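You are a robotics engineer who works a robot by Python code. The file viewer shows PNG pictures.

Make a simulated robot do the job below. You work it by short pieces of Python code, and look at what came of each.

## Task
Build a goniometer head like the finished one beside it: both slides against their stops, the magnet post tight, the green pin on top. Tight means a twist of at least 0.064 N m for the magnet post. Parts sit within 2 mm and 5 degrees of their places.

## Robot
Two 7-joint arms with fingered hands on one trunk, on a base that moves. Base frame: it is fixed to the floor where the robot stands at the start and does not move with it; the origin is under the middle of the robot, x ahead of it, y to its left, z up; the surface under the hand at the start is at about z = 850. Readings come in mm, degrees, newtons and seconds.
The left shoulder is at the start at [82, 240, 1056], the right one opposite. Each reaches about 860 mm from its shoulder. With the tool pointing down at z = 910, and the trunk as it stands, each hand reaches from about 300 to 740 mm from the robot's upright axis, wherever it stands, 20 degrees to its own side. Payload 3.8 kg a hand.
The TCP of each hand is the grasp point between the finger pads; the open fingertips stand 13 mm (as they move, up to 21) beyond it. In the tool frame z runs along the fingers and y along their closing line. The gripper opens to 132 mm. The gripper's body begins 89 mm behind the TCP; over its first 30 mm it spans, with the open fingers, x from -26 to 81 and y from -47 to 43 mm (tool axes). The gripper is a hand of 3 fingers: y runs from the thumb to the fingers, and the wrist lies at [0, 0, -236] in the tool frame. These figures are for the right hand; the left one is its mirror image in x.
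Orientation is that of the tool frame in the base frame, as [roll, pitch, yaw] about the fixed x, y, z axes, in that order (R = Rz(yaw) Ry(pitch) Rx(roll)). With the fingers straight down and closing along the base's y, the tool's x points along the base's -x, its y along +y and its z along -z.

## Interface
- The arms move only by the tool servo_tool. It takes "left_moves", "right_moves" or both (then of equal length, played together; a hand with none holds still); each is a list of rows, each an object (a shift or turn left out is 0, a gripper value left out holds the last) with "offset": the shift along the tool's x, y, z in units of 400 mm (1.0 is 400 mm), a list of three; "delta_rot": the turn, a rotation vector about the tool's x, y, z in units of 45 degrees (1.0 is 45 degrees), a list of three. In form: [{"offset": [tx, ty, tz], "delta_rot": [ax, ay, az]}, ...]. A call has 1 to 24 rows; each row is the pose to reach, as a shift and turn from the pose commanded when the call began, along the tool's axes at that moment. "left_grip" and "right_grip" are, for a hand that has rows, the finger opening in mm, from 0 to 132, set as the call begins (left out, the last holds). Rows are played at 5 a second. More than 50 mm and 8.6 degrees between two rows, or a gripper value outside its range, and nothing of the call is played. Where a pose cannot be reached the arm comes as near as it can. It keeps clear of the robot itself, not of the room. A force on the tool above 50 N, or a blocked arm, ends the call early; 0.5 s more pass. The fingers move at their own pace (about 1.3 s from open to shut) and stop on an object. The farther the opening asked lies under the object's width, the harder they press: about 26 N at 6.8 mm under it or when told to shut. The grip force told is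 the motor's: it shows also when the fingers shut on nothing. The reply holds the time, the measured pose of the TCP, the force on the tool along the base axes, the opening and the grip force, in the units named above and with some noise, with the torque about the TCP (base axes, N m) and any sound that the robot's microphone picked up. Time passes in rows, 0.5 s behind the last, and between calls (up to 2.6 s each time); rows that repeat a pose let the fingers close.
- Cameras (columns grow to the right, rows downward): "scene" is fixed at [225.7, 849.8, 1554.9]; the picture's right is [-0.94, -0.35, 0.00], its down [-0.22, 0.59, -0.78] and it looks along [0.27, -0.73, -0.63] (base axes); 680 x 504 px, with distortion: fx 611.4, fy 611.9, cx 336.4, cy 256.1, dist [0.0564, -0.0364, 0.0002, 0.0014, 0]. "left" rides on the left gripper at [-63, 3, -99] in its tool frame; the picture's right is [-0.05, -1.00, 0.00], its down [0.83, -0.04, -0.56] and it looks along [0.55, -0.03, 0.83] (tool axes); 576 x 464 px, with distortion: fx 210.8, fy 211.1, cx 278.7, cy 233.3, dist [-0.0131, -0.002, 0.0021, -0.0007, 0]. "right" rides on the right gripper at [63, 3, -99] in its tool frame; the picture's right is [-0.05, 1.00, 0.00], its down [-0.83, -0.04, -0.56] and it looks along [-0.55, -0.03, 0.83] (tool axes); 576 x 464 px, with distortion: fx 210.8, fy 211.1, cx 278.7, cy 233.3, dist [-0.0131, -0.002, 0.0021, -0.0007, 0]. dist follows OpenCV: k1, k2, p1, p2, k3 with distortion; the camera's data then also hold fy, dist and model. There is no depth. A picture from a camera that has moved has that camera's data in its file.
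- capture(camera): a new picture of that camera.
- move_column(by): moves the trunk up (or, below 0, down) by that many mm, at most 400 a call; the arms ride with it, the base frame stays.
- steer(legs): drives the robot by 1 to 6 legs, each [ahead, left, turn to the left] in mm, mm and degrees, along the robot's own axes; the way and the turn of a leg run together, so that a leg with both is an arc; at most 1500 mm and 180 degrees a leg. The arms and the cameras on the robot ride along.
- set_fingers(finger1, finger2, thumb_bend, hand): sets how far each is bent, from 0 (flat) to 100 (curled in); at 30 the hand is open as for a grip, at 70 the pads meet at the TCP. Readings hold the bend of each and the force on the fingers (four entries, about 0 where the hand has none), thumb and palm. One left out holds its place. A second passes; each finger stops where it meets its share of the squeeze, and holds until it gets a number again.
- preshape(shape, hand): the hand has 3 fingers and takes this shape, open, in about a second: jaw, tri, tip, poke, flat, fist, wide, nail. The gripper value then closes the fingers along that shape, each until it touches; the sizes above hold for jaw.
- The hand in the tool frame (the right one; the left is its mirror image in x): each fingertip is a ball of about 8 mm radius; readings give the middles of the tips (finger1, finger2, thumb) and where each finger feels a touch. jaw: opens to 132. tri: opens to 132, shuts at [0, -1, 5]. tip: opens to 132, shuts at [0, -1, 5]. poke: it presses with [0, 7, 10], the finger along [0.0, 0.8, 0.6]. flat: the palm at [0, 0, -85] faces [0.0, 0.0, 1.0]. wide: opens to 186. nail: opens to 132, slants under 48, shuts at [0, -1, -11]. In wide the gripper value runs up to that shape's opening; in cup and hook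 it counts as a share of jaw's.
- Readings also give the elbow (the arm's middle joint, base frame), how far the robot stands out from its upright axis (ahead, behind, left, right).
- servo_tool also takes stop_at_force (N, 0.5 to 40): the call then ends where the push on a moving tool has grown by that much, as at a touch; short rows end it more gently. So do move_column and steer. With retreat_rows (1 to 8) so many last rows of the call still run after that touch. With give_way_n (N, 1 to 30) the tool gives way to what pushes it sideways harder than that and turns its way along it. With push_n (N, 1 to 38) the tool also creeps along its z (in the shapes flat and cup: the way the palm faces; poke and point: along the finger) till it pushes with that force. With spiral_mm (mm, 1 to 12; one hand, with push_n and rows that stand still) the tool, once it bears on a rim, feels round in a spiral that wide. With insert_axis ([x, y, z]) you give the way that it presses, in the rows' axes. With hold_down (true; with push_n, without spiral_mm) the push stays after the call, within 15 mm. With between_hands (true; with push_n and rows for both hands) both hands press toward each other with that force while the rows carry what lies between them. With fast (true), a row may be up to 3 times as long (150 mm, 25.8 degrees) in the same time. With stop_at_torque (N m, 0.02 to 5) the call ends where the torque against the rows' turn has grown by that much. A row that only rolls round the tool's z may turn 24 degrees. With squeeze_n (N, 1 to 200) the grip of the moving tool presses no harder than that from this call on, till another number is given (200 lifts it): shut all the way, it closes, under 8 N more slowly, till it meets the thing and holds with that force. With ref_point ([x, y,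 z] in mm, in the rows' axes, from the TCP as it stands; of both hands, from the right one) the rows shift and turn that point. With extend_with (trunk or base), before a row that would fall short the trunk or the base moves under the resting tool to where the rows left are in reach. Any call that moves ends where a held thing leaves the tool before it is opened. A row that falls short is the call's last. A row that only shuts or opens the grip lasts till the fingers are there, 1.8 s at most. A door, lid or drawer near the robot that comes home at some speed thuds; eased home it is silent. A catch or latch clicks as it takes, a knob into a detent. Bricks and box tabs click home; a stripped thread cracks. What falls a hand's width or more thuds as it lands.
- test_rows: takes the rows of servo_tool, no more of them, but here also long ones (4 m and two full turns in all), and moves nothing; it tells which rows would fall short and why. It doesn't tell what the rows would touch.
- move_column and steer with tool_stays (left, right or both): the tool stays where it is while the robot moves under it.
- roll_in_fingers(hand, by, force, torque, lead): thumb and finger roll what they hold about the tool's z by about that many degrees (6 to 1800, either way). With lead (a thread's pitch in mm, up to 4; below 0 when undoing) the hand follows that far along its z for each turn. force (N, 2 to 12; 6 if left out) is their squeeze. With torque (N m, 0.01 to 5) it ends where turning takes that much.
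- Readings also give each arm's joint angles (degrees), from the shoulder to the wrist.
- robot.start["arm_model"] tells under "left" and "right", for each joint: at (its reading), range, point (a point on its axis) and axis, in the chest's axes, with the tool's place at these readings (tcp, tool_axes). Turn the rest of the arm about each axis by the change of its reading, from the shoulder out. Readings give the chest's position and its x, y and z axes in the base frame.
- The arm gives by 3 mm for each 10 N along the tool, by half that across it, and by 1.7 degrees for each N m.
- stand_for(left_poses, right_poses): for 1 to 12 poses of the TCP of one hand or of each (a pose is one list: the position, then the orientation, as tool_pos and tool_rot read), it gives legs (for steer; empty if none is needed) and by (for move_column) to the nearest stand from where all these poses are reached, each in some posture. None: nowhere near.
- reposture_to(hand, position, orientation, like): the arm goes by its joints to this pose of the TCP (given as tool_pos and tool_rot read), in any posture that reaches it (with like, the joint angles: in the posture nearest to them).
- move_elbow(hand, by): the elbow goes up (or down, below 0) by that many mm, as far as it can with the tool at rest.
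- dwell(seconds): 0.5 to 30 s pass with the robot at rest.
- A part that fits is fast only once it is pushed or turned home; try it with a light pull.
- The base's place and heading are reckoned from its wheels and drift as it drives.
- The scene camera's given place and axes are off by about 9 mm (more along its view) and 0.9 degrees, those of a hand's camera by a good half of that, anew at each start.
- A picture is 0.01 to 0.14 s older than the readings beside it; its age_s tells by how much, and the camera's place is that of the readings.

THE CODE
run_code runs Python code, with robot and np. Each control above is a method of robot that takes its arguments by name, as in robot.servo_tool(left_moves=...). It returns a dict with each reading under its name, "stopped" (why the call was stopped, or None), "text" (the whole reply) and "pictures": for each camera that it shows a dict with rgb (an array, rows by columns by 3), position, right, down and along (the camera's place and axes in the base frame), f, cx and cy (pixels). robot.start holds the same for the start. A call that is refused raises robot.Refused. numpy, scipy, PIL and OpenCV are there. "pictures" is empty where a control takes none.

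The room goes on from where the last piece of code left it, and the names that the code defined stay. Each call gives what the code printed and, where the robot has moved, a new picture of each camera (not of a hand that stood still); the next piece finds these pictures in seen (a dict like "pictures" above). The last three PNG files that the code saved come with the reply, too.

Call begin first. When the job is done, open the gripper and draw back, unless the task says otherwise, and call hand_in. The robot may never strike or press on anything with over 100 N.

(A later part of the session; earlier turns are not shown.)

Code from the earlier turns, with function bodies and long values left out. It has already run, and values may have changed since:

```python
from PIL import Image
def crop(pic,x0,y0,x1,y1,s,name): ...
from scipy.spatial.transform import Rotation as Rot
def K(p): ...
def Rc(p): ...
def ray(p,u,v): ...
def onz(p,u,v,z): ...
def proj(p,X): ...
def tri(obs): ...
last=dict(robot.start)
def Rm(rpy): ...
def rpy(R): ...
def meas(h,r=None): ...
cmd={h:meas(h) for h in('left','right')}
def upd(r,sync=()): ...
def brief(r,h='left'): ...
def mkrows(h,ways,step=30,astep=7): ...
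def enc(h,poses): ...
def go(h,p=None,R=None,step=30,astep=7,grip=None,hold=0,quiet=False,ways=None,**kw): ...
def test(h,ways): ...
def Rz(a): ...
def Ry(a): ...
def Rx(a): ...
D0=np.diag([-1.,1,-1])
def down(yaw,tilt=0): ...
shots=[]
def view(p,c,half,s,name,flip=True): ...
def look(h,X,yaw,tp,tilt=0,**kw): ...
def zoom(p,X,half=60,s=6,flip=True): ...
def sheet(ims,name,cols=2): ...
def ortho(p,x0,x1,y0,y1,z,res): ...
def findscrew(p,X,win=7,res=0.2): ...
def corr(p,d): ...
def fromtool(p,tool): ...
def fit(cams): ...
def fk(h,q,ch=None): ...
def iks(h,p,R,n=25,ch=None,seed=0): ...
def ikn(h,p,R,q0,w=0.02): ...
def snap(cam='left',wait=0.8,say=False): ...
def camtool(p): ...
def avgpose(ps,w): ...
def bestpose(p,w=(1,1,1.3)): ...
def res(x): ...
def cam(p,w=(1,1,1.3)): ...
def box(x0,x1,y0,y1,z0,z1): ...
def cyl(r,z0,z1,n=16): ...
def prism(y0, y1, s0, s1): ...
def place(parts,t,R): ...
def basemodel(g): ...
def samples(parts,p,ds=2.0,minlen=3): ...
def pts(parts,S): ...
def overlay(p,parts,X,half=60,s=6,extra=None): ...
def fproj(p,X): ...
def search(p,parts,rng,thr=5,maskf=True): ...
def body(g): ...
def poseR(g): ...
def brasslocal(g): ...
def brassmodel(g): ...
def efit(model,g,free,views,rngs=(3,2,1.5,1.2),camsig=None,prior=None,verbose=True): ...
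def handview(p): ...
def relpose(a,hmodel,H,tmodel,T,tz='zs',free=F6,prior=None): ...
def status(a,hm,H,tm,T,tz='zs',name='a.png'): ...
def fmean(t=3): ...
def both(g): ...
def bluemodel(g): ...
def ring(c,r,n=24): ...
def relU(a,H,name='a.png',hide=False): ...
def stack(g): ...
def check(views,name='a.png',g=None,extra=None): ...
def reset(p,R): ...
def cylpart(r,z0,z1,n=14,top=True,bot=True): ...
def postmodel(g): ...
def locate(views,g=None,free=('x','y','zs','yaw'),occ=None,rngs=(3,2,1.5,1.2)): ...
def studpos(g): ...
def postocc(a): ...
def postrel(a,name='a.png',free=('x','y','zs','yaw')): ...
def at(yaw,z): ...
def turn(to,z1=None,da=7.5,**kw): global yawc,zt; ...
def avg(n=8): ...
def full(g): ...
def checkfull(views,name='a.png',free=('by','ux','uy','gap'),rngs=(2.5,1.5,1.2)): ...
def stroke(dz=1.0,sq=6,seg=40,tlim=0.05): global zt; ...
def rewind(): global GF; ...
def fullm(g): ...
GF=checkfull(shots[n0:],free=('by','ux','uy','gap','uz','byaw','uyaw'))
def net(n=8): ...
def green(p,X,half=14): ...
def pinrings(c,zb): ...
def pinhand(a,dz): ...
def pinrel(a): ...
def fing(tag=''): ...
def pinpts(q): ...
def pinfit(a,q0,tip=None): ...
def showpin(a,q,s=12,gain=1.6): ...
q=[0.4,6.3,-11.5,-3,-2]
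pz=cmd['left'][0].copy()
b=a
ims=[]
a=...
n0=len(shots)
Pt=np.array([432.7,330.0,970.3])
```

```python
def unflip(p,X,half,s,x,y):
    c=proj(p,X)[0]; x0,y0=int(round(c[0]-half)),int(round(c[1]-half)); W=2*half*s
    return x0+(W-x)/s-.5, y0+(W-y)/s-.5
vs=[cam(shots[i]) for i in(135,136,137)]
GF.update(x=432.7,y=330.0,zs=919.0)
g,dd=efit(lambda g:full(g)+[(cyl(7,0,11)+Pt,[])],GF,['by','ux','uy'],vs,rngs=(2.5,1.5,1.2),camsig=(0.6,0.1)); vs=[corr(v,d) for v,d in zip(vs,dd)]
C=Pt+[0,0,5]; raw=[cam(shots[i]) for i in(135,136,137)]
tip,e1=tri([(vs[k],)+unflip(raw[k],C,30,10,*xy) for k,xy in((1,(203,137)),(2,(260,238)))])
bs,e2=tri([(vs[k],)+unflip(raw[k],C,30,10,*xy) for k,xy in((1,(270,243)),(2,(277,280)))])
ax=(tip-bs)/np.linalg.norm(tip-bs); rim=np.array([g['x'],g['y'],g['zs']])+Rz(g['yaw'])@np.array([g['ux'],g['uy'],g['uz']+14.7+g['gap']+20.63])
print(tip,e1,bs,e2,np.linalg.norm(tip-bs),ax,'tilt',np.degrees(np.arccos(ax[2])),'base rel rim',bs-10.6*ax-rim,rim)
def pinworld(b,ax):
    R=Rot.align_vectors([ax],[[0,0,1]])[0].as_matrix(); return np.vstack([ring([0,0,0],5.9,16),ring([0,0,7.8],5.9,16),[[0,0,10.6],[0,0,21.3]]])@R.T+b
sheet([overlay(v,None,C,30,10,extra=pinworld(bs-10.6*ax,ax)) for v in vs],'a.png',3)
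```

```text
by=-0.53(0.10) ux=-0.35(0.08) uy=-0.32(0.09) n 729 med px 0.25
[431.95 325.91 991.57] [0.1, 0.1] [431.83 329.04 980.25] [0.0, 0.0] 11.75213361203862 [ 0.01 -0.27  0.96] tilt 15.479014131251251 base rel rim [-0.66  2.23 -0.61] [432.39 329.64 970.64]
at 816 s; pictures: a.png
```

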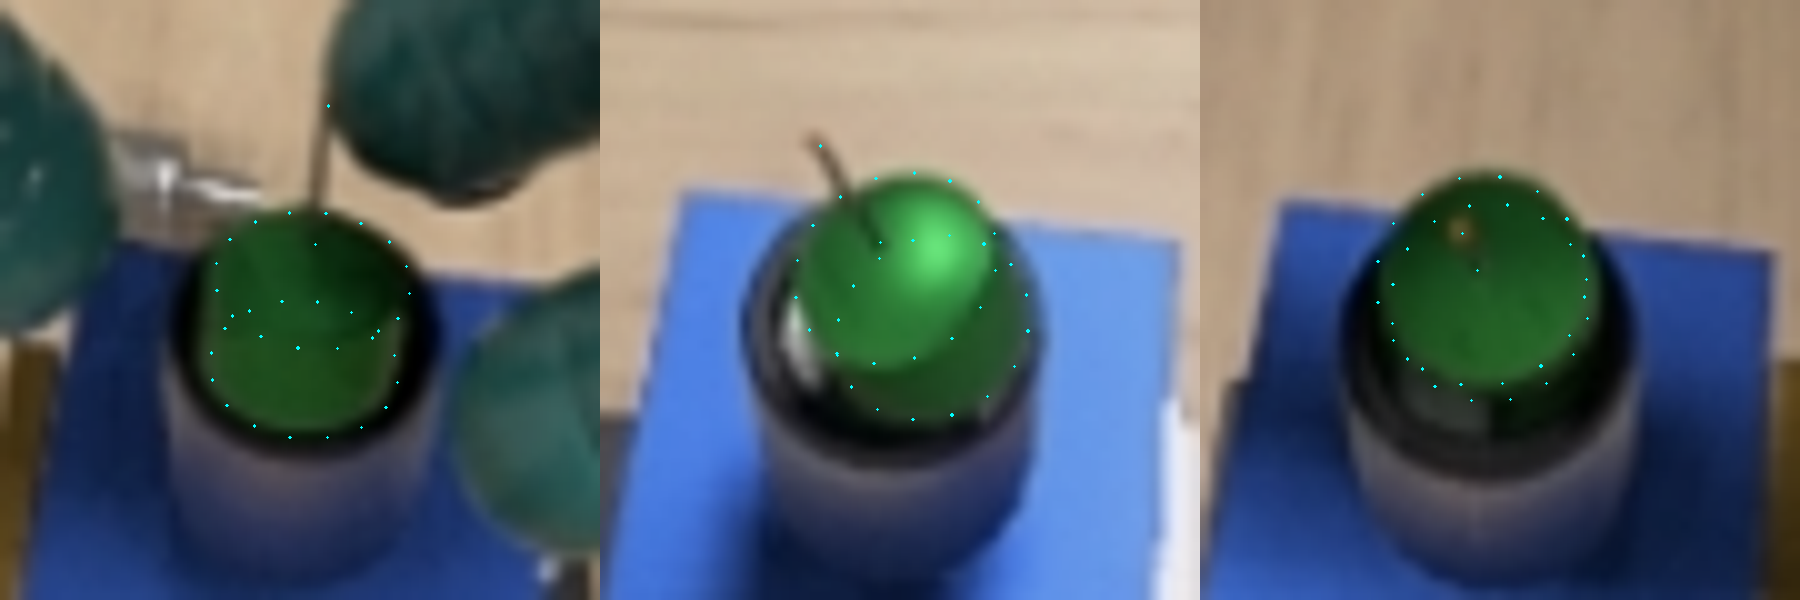

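```python
go('left',[432,335,1015],down(11.5),quiet=True,grip=104)
reset([433,330,1015],down(11.5)); upd(robot.dwell(seconds=0.5)); print(last['left_fingertips'],last['left_shape'],last['left_opening'])
f1=np.array([12.0,last['left_fingertips'][0][1],-last['left_fingertips'][0][2]])
un=Rz(11.5)@np.array([0,1.,0])
def fpose(D,h): return rim+un*D+[0,0,h]-Rz(11.5)@f1
go('left',fpose(22,36),quiet=True,step=12)
go('left',fpose(19,8.8),step=5,quiet=True)
def pview(name='a.png',s=10):
    a=snap(wait=0.6); v=cam(a)
    g,dd=efit(lambda g:full(g)+[(cyl(7.5,0,11)+Pt,[])],GF,['x','y','zs','by'],[v],rngs=(2.5,1.5,1.2),prior={'zs':(919,.4),'by':(-.4,.5)},verbose=False)
    g2=dict(g); r_=np.array([g['x'],g['y'],g['zs']])+Rz(g['yaw'])@np.array([g['ux'],g['uy'],g['uz']+14.7+g['gap']+20.63])
    tp,tR=bestpose(a); c=tp+tR@D0.T@f1; print('ball rel rim',Rz(11.5).T@(c-r_),'by',round(g['by'],2),'ff',last['left_finger forces'])
    d=c-v['position']; d/=np.linalg.norm(d); e1=np.cross(d,[0,1,0]); e1/=np.linalg.norm(e1); e2=np.cross(d,e1)
    ex=np.array([c+8*(np.cos(t)*e1+np.sin(t)*e2) for t in np.arange(24)*np.pi/12])
    return overlay(v,None,r_+[0,4,5],36,s,extra=np.vstack([ex,ring(r_,9,16),pinworld(r_+[0,0,-2.1],np.array([0,0,1.]))[16:]]))
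pview().save('a.png')
```

```text
t 819.9 stop None pos [432.5, 329.5, 1014.8] rot [-180.0, 0.0, -168.4] F [-0.1, 0.5, -0.7] T [0.02, 0.0, 0.01] open 101.8 gf 0.1 q [-20.3, 142.2, 69.6, 104.6, -54.3, 86.7, -22.6]
[[-12.4, 60.3, 4.4], [11.6, 58.7, 5.0], [0.0, -60.9, 3.3]] tip 101.8
shot 138 [430.7 286.3 983.7] err [ 1.83 -0.48 -0.14] mount [ -61.1    2.6 -100. ] [-25.9   27.36 -90.  ]
ball rel rim [-0.08 19.01  8.92] by -0.48 ff [0.0, 0.1, 0.0, 0.1, 0.1, 0.0]
at 824 s; pictures: scene, left, a.png
```

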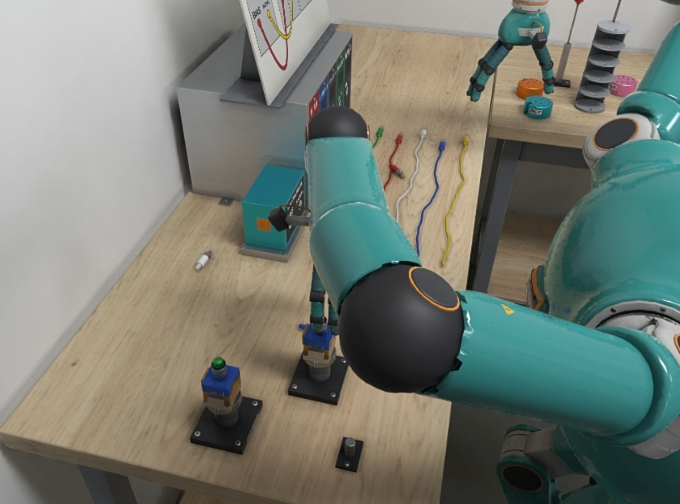

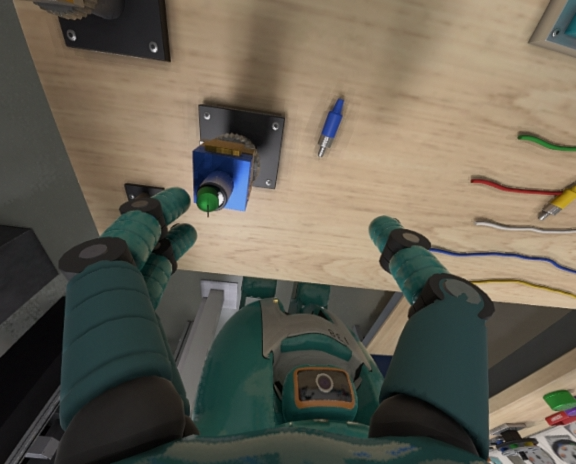

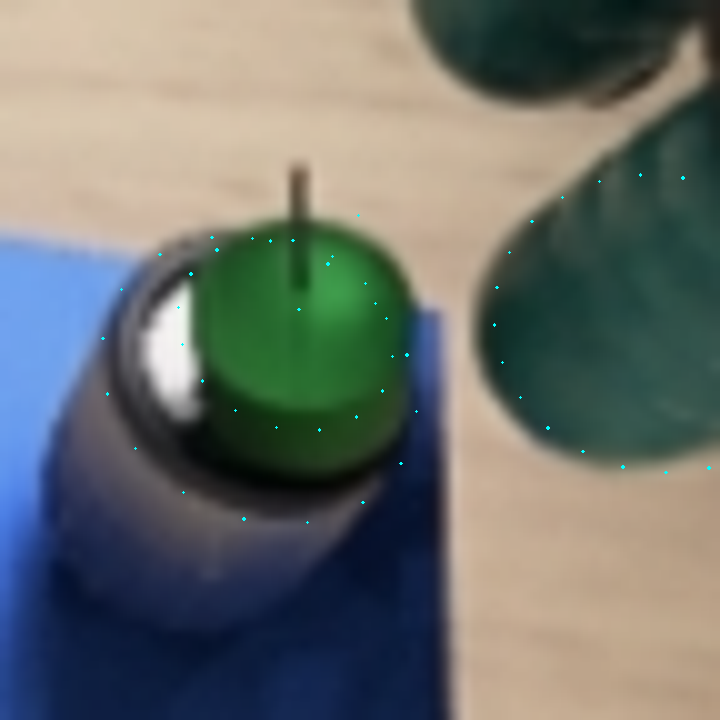

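```python
ims=[]
for D in(16.3,15.5,14.8):
    go('left',fpose(D,8.7),step=0.5,quiet=True); ims.append(pview(s=8))
sheet(ims,'a.png',3)
```

```text
shot 139 [429.4 285.8 982.6] err [-0.01  1.67 -1.14] mount [ -61.96    3.36 -100.2 ] [-25.92  27.38 -90.12]
ball rel rim [-0.18 18.29  8.15] by 0.48 ff [0.0, 0.0, 0.0, 0.0, 0.0, 0.0]
shot 140 [429.7 285.7 984.5] err [0.13 2.35 0.76] mount [-61.7    3.11 -98.8 ] [-25.95  27.37 -90.14]
ball rel rim [-0.16 18.13  8.85] by 0.66 ff [0.1, 0.1, 0.0, 0.0, 0.0, 0.0]
shot 141 [430.  285.5 984.8] err [0.29 2.84 1.06] mount [-62.36   2.18 -99.  ] [-25.94  27.37 -90.13]
ball rel rim [ 0.02 17.49  8.86] by 0.7 ff [0.0, 0.0, 0.0, 0.0, 0.0, 0.0]
at 829 s; pictures: scene, a.png
```

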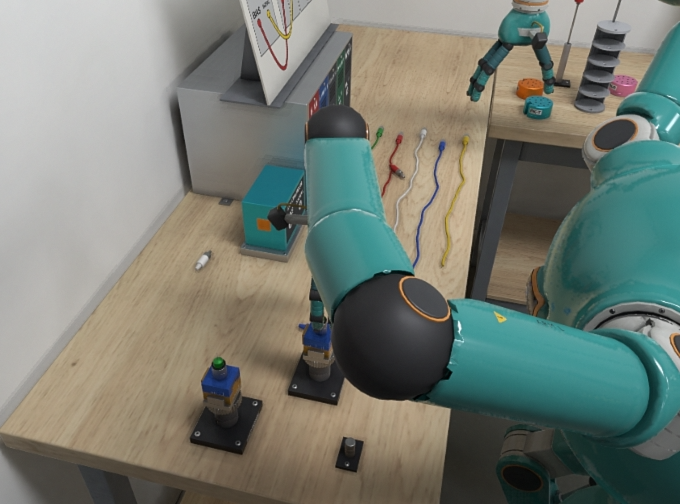

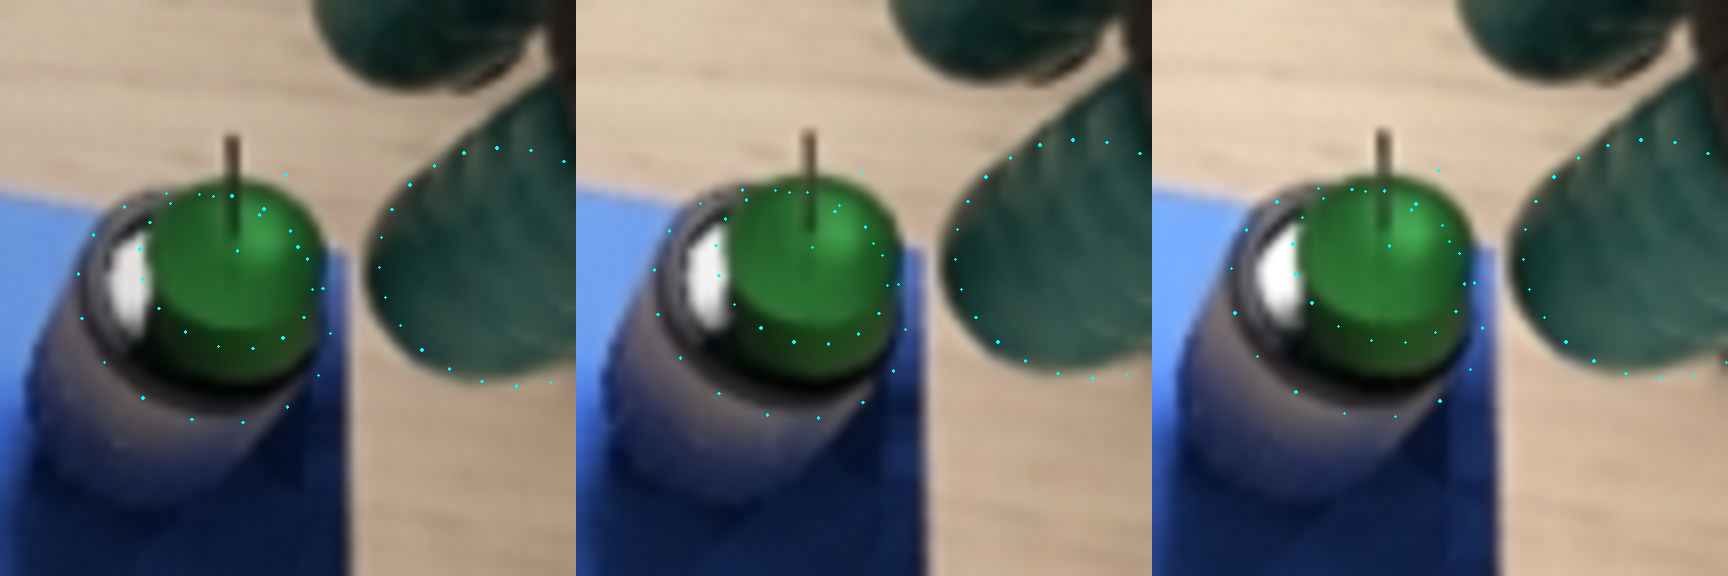

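```python
print(last['left_joint angles'],last['left_wrist_force'],last['left_elbow'])
r=go('left',fpose(19,8.7),step=1); r=go('left',fpose(24,40),step=8)
```

```text
[-36.7, 146.7, 87.4, 106.1, -62.1, 88.2, -11.8] [-0.5, -0.4, 0.0] [283.9, 548.0, 1216.8]
t 829.8 stop None pos [430.9, 288.7, 983.5] rot [-179.9, 0.0, -168.0] F [0.6, 0.6, 1.1] T [0.0, -0.02, -0.02] open 101.8 gf 0.1 q [-36.7, 146.2, 87.2, 106.4, -62.1, 88.3, -12.1]
   > left joints allow a turn about the tool's z of: [160.0, -180.0]
t 831.0 stop None pos [428.1, 294.4, 1016.7] rot [-179.9, 0.0, -168.0] F [-0.2, 0.1, -0.2] T [-0.02, -0.03, 0.03] open 101.8 gf 0.1 q [-34.8, 145.6, 89.7, 103.8, -60.0, 92.8, -13.2]
   > left joints allow a turn about the tool's z of: [160.0, -190.0]
at 831 s; pictures: scene, left
```

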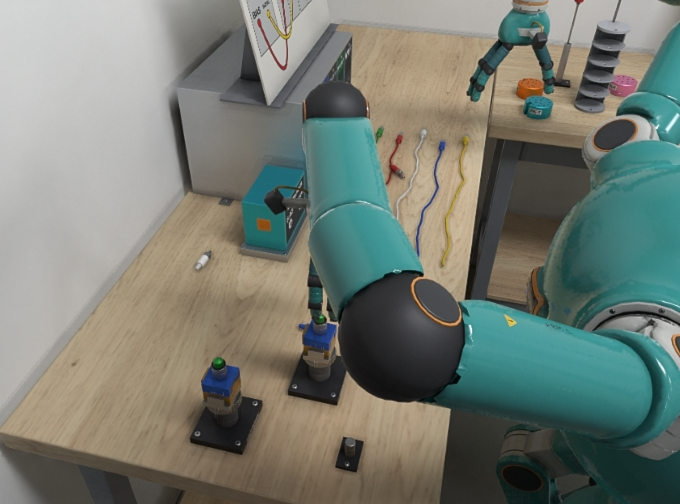

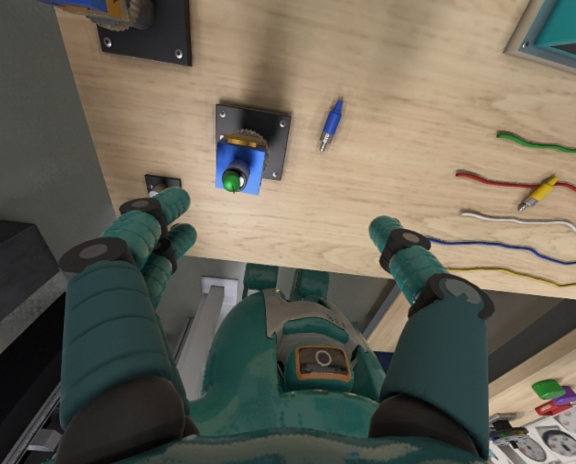

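```python
go('left',ways=[([428,310,1060],None),([420,440,1110],down(0))],quiet=True)
qa=np.array(last['left_joint angles']); qb,er=ikn('left',np.array([420,420,1085.]),down(0),[132,89,-66,108,-60,111,-34]); print(qa,qb,er)
zs=[fk('left',qa+(qb-qa)*t)[0] for t in np.linspace(0,1,9)]; print(np.array(zs).round(0))
if min(z[2] for z in zs)>1045:
    r=upd(robot.reposture_to(hand='left',position=[420,420,1085],orientation=[180,0,180],like=qb.tolist())); brief(r)
    cmd['left']=(np.array([420,420,1085.]),down(0))
```

```text
[-27.7 129.   90.9  94.  -59.1 111.9 -44.1] [131.96  89.06 -66.33 108.07 -60.52 111.9  -34.09] 0.0001986852646824015
[[ 420.  444. 1110.]
 [ 407.  487. 1124.]
 [ 394.  523. 1124.]
 [ 388.  543. 1111.]
 [ 391.  543. 1093.]
 [ 401.  523. 1077.]
 [ 413.  489. 1070.]
 [ 420.  452. 1073.]
 [ 420.  420. 1085.]]
t 838.8 stop None pos [420.7, 420.7, 1084.7] rot [179.9, 0.0, -179.8] F [0.2, -0.1, -0.5] T [0.02, 0.04, 0.0] open 101.8 gf 0.0 q [136.2, 89.5, -71.8, 108.2, -60.0, 110.3, -34.7]
at 839 s; pictures: scene, left
```

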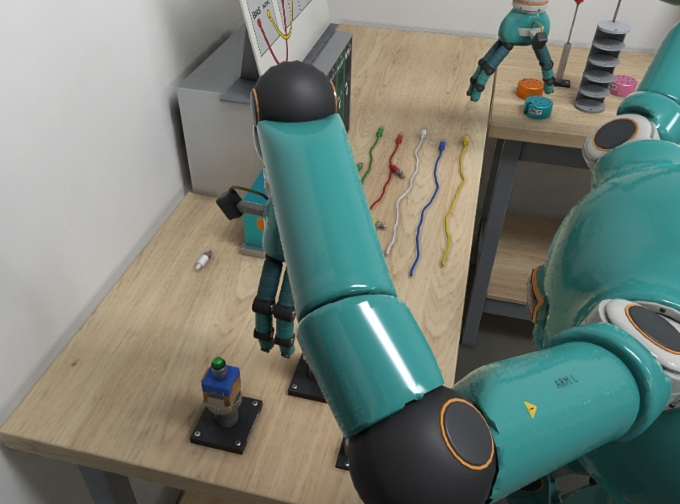

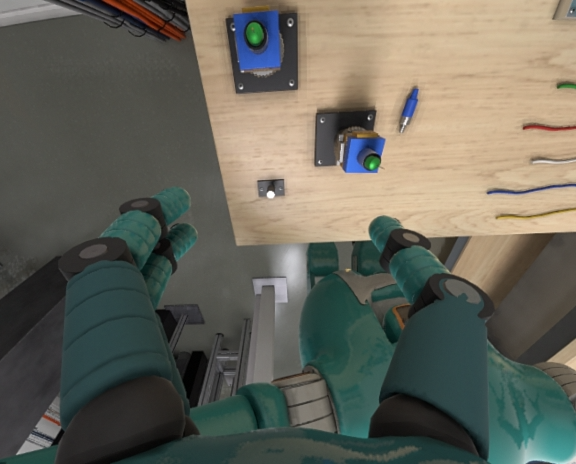

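```python
f1=np.array([12.0,59.5,-4.7])
go('left',ways=[([428,300,1050],down(11.5)),(fpose(23,38),None)],quiet=True,step=20)
go('left',fpose(21,8.8),step=5,quiet=True); ims=[pview(s=8)]
go('left',fpose(17.5,8.8),step=1); ims.append(pview(s=8))
sheet(ims,'a.png',2)
```

```text
shot 142 [428.8 289.9 984.4] err [0.49 0.38 0.26] mount [-61.79   2.21 -98.97] [-25.91  27.4  -90.  ]
ball rel rim [ 0.35 20.93  9.02] by 0.06 ff [0.0, 0.0, 0.0, 0.0, 0.0, 0.0]
t 844.3 stop None pos [429.0, 287.0, 983.7] rot [179.7, 0.2, -168.6] F [-0.7, 0.9, 0.3] T [0.0, 0.02, 0.0] open 101.8 gf 0.0 q [131.8, 71.4, -78.0, 116.2, -66.5, 92.9, -4.1]
   > left joints allow a turn about the tool's z of: [170.0, -180.0]
shot 143 [429.  287.  983.7] err [-0.01  0.91 -0.44] mount [-63.15   2.35 -99.77] [-25.83  27.34 -90.02]
ball rel rim [ 0.53 18.04  8.77] by -0.13 ff [0.0, 0.1, 0.0, 0.0, 0.0, 0.0]
at 845 s; pictures: scene, left, a.png
```

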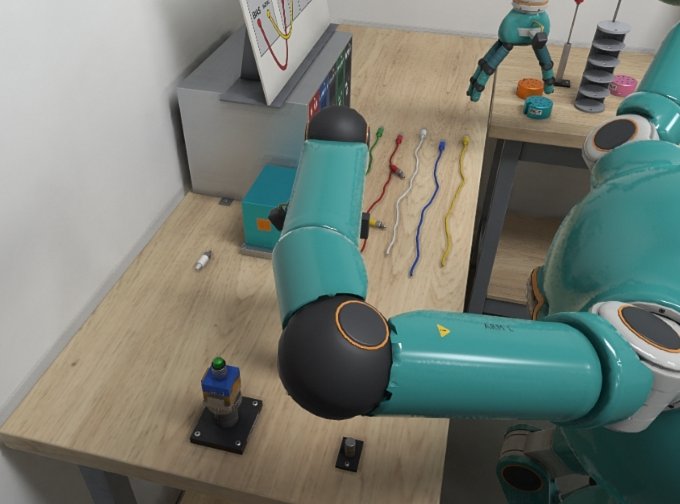

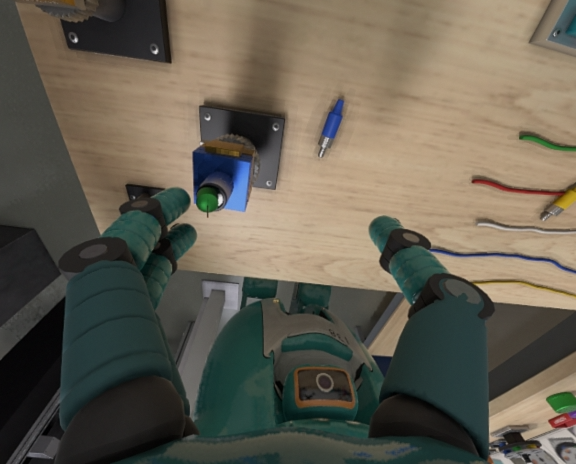

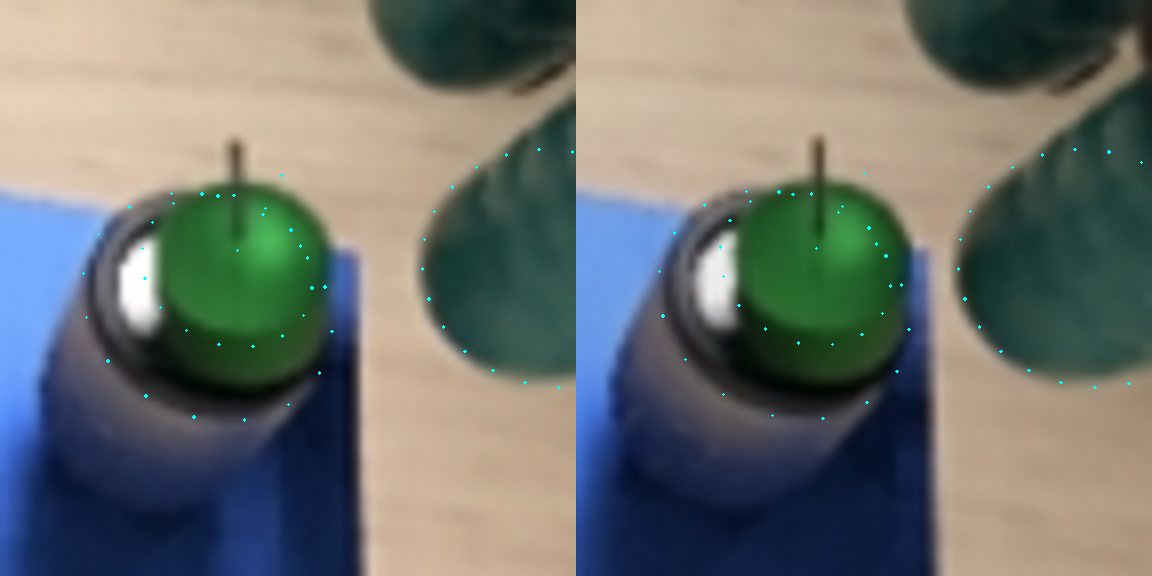

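```python
ims=[]
for D in(14.8,14.0,13.3):
    go('left',fpose(D,8.7)+[-0.3,0,0],step=0.5,quiet=True); ims.append(pview(s=8))
sheet(ims,'a.png',3)
```

```text
shot 144 [429.7 283.  984.1] err [ 0.45 -0.44  0.06] mount [-61.54   3.48 -98.67] [-25.85  27.44 -90.03]
ball rel rim [-0.16 14.97  8.82] by -0.38 ff [0.1, 0.0, 0.0, 0.0, 0.1, 0.2]
shot 145 [429.7 283.  984. ] err [ 0.29  0.34 -0.04] mount [-61.54   3.48 -98.77] [-25.85  27.44 -90.04]
ball rel rim [-0.2  14.98  8.85] by -0.34 ff [0.0, 0.1, 0.0, 0.0, 0.1, 0.1]
shot 146 [428.6 282.1 983.7] err [-0.95  0.13 -0.34] mount [-63.42   2.7  -99.47] [-25.86  27.31 -90.08]
ball rel rim [-0.02 13.92  8.86] by -0.32 ff [0.0, 0.0, 0.0, 0.0, 0.1, 0.0]
at 849 s; pictures: scene, left, a.png
```

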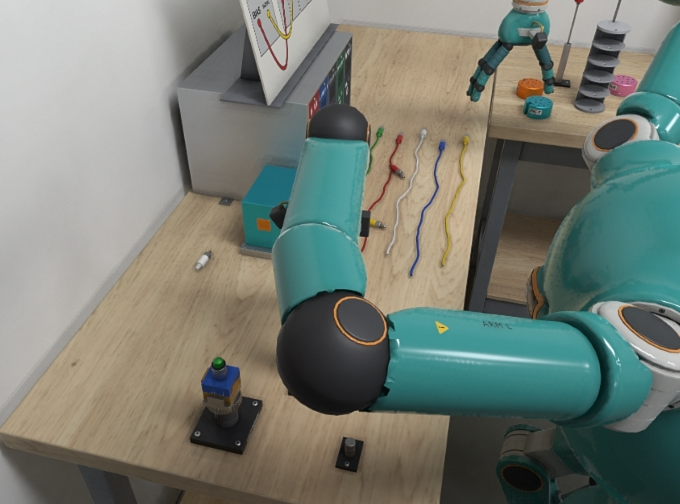

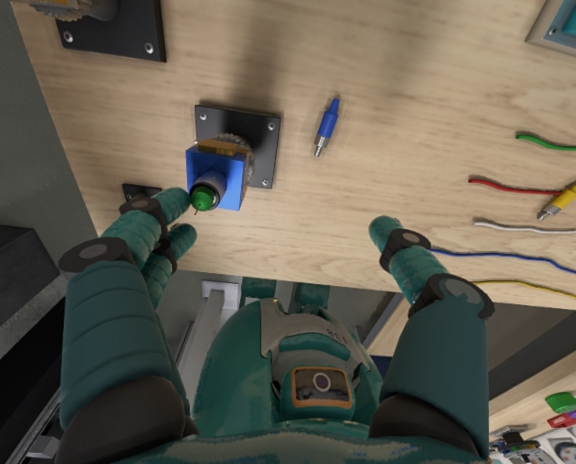

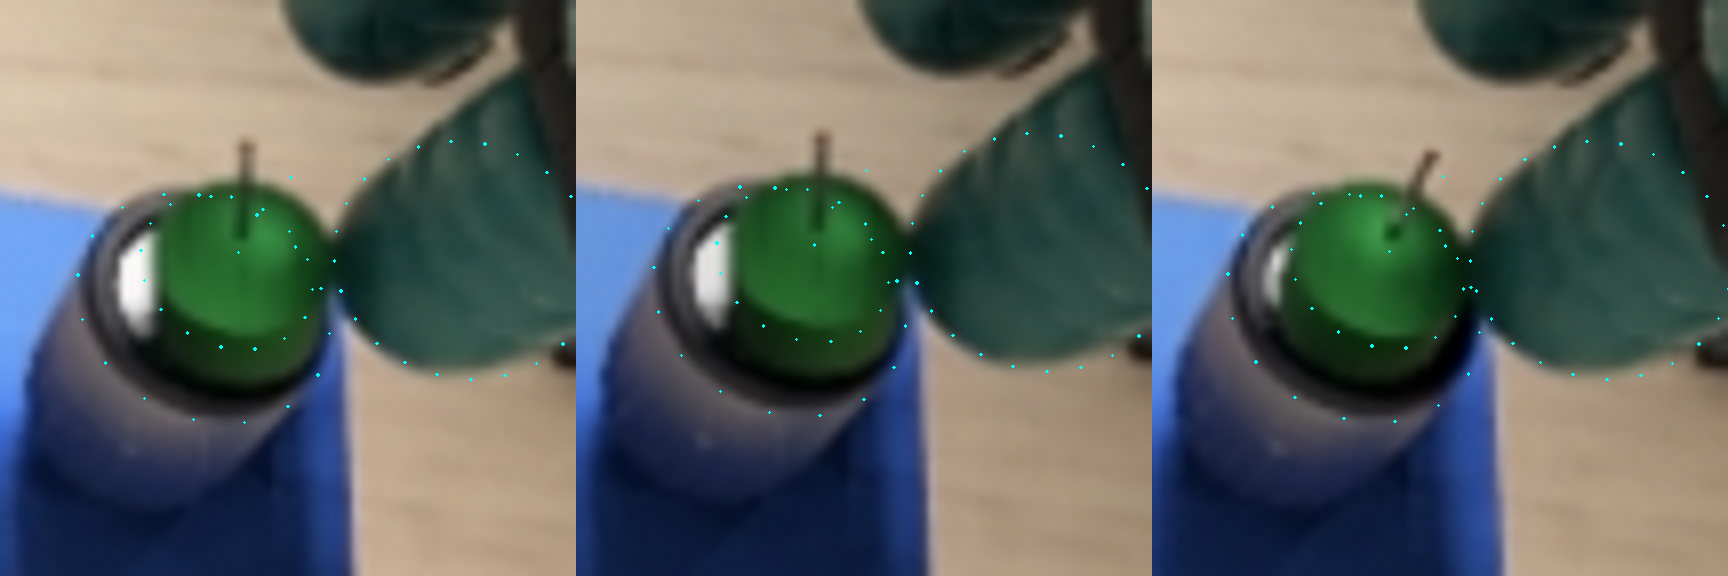

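```python
go('left',fpose(22,8.7),step=2,quiet=True); go('left',fpose(30,35),step=8,quiet=True)
go('left',[425,329,1008],down(7),quiet=True,grip=110)
n0=len(shots)
for yaw in(7,-83):
    look('left',Pt,yaw,[-15,0,15],quiet=True); snap()
look('left',Pt+[0,0,0],-83,[-25,2,5],tilt=42,quiet=True); low=snap()
look('left',Pt,-83,[-10,0,30],quiet=True)
for yaw in(7,97,182):
    look('left',Pt,yaw,[-12,0,15],quiet=True)
    if yaw!=7: snap()
vs=[cam(p) for p in shots[n0:]]
g,dd=efit(lambda g:full(g)+[(cyl(7,0,11)+Pt,[])],GF,['by','ux','uy','byaw','uyaw'],vs,rngs=(2.5,1.5,1.2),camsig=(0.6,0.1)); vs=[corr(v,d) for v,d in zip(vs,dd)]
rim=np.array([g['x'],g['y'],g['zs']])+Rz(g['yaw'])@np.array([g['ux'],g['uy'],g['uz']+14.7+g['gap']+20.63])
X,e=tri([(v,)+green(v,rim+[0,0,4])[:2] for v in vs]); print('green centroid rel rim',X-rim,e)
sheet([overlay(v,None,rim+[0,0,6],30,9,extra=pinworld(rim+[0,0,-1.5],np.array([0,0,1.]))) for v in vs],'a.png',3)
overlay(vs[2],None,rim-[0,0,12],90,6).save('b.png')
```

```text
shot 147 [417.  328.4 986.2] err [-0.81  0.23  0.9 ] mount [-62.48   2.79 -99.79] [-25.94  27.34 -90.03]
shot 148 [431.8 343.7 985.2] err [ 0.93 -1.19 -0.1 ] mount [-61.37   3.17 -99.41] [-25.95  27.28 -90.06]
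shot 149 [429.  344.6 990.8] err [ 0.14 -0.28  0.06] mount [ -61.62    2.22 -100.15] [-25.89  27.36 -89.99]
shot 150 [434.4 318.1 985. ] err [ 0.24  0.01 -0.3 ] mount [-61.19   3.14 -99.31] [-25.88  27.23 -90.05]
shot 151 [444.9 330.2 984.9] err [ 0.21 -0.22 -0.4 ] mount [ -62.18    3.55 -100.21] [-25.97  27.18 -89.92]
by=-0.39(0.07) ux=-0.60(0.05) uy=-0.24(0.06) byaw=-1.28(0.19) uyaw=-2.72(0.16) n 1246 med px 0.18
green centroid rel rim [-0.14  0.11  3.23] [0.3, 0.3, 0.4, 0.4, 0.1]
at 873 s; pictures: scene, left, a.png, b.png
```

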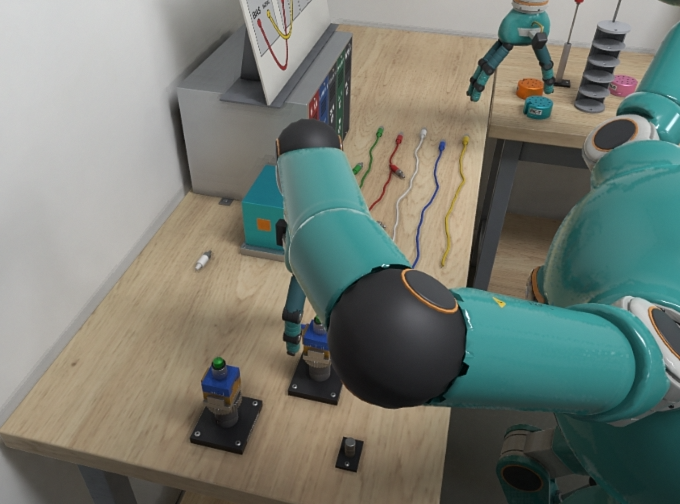

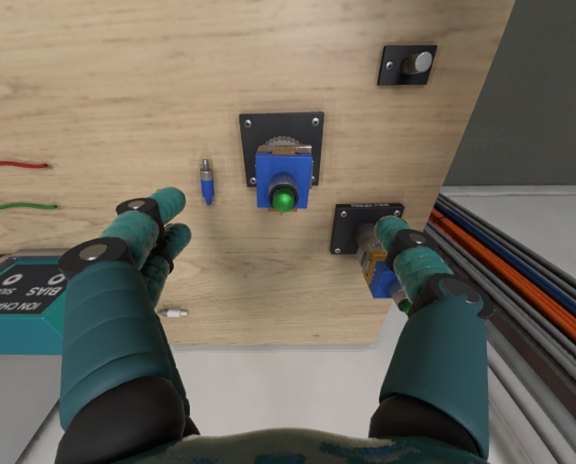

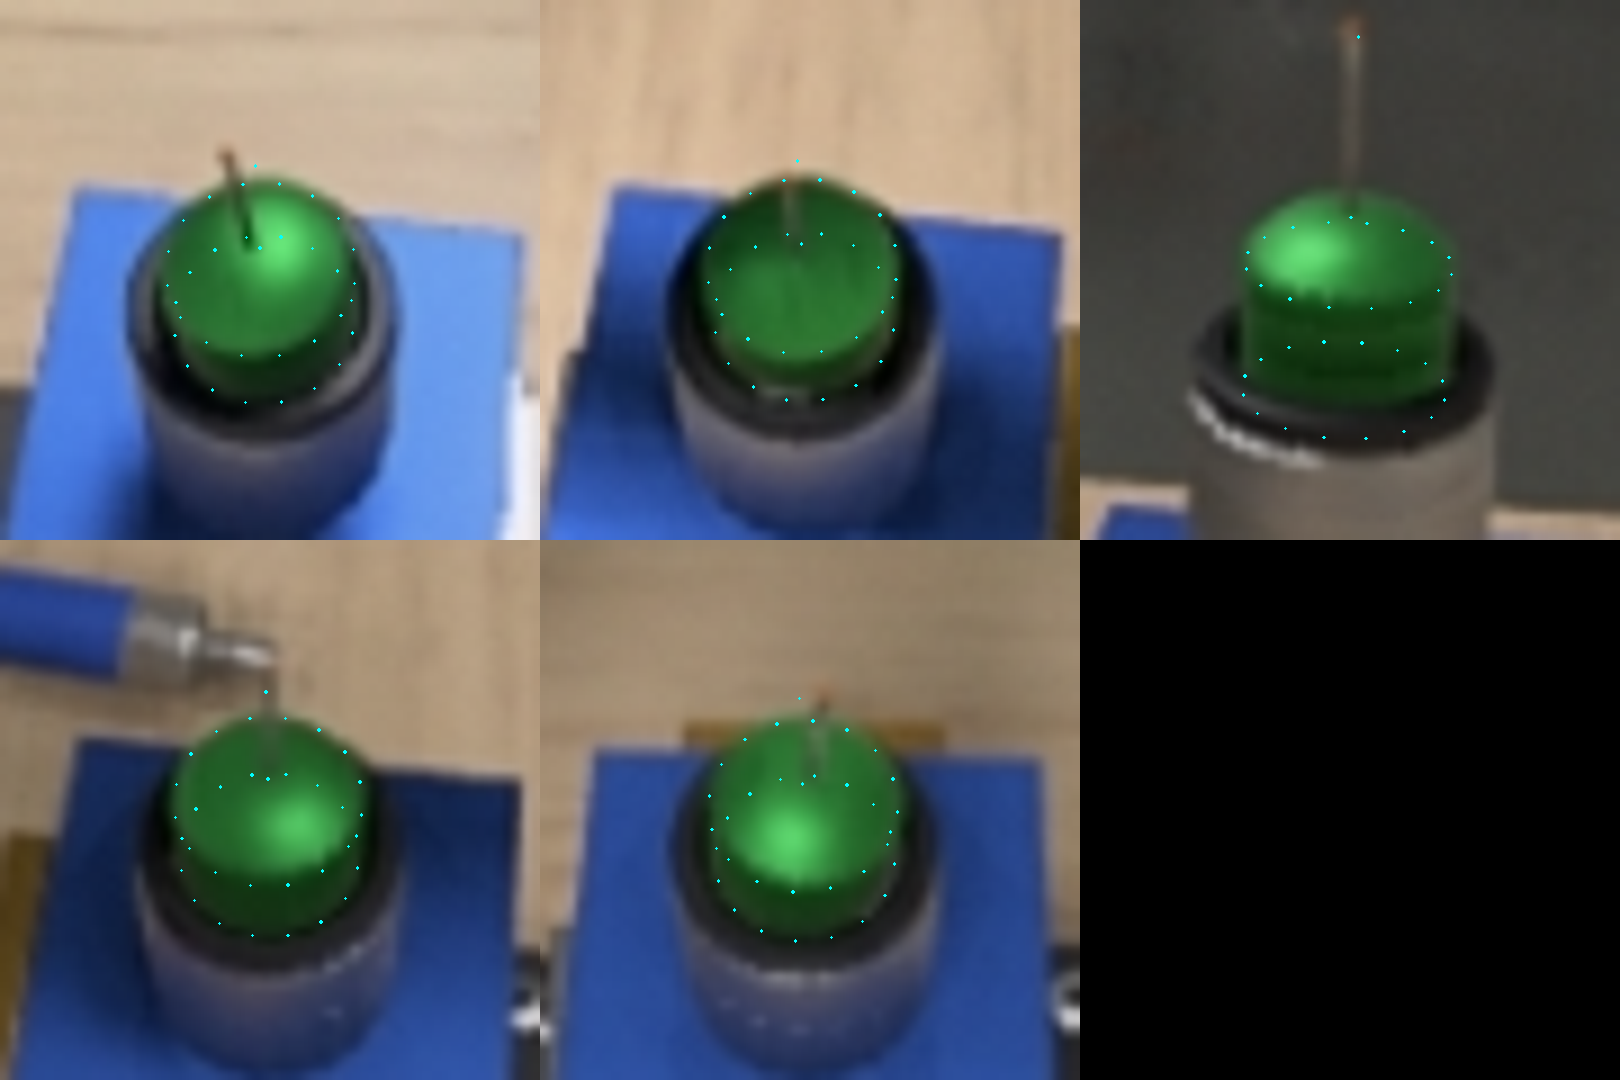

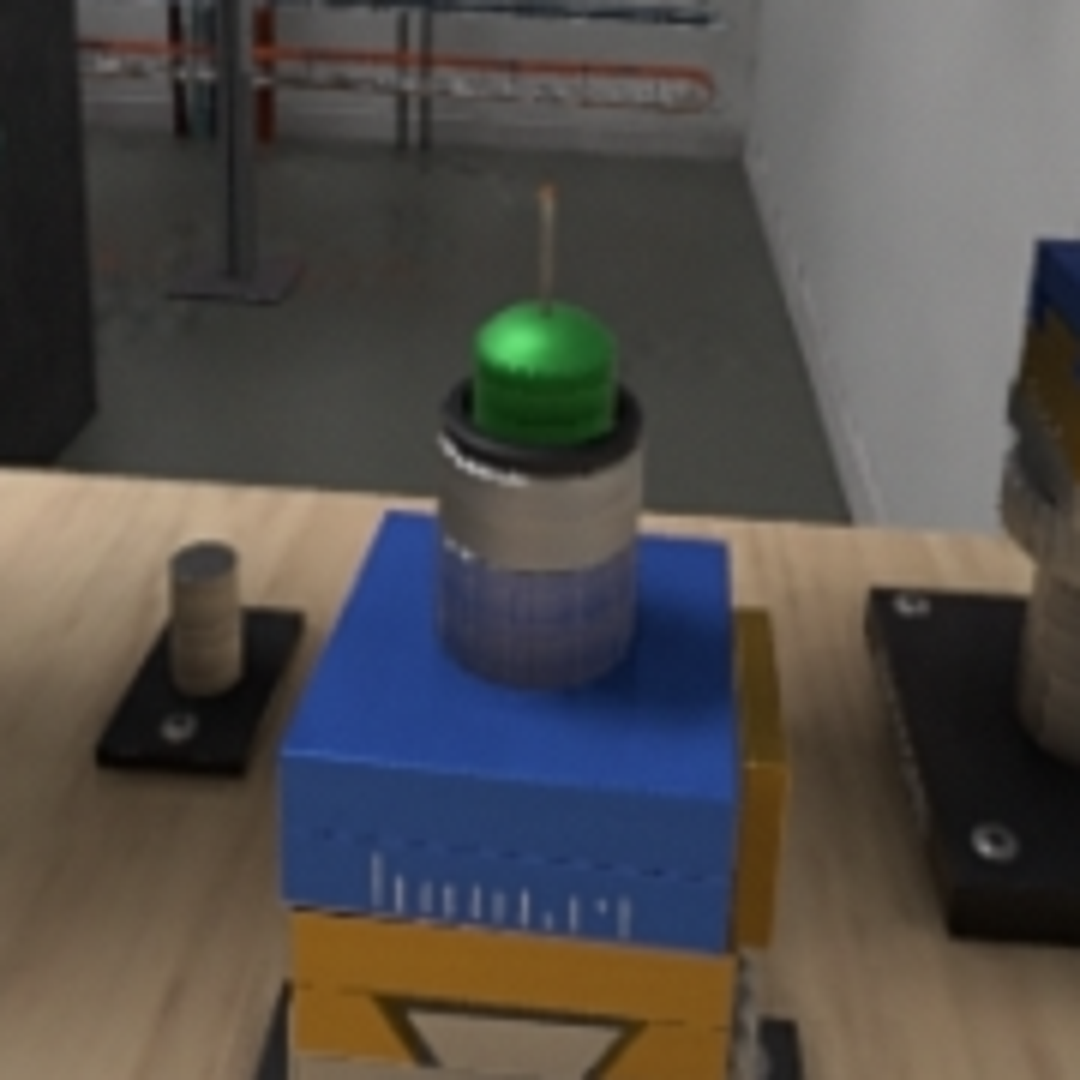

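```python
a=snap()
v=cam(a)
print(v['position'],a['position'])
up=np.array([0,0,1.])
ims=[zoom(v,rim+[0,0,8],32,14), overlay(v,None,rim+[0,0,8],32,14,extra=np.vstack([ring(rim,9,16),pinworld(rim+[0,0,-2.1],up)]))]
sheet(ims,'a.png',2)
Image.fromarray(a['rgb']).rotate(180).resize((1152,928),Image.BICUBIC).save('b.png')
for i in range(140,152):
    print(i,shots[i]['cam'],np.round(shots[i]['position'],1), np.round(shots[i]['cmd'][0],1) if 'cmd' in shots[i] else None)
print(last['left_joints'] if 'left_joints' in last else last.keys())
```

```text
shot 152 [444.9 330.2 984.9] err [ 0.21 -0.22 -0.4 ] mount [ -62.17    3.45 -100.21] [-25.96  27.18 -89.93]
[ 380.06  322.56 1084.85] [ 382.9  324.3 1085.1]
140 left [ 489.2  301.7 1083.4] [429.6 283.3 983.7]
141 left [ 490.3  300.9 1083.9] [429.7 282.7 983.7]
142 left [ 488.7  303.7 1083.6] [428.3 289.5 984.1]
143 left [ 490.2  301.2 1083.7] [429.  286.1 984.1]
144 left [ 489.1  298.  1083. ] [429.2 283.4 984. ]
145 left [ 489.1  298.  1083. ] [429.4 282.7 984. ]
146 left [ 490.   296.7 1083.4] [429.5 282.  984. ]
147 left [ 478.5  338.7 1086.1] [417.8 328.2 985.3]
148 left [ 442.6  283.2 1084.6] [430.9 344.9 985.3]
149 left [ 445.2  233.  1024.2] [428.9 344.9 990.7]
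150 left [ 423.7  378.6 1084.2] [434.2 318.1 985.3]
151 left [ 382.9  324.2 1085.1] [444.7 330.4 985.3]
dict_keys(['stopped', 'text', 'time', 'left_tool_pos', 'left_tool_rot', 'left_wrist_force', 'left_torque', 'left_opening', 'left_finger_force', 'left_shape', 'left_bend', 'left_finger forces', 'left_fingertips', 'left_joint angles', 'left_elbow', 'right_tool_pos', 'right_tool_rot', 'right_wrist_force', 'right_torque', 'right_opening', 'right_finger_force', 'right_shape', 'right_bend', 'right_finger forces', 'right_fingertips', 'right_joint angles', 'right_elbow', 'trunk travel left (down, up)', 'robot x, y, heading', 'stands out', 'chest position', 'chest axes', 'pictures', 'arm_model', "left joints allow a turn about the tool's z of", 'taken', 'left hand out of reach, approached as far as the arm can', "right joints allow a turn about the tool's z of", 'left_mean force', 'right_mean force', 'left_touch', 'stopped in row 2 (left hand)'])
at 873 s; pictures: scene, a.png, b.png
```

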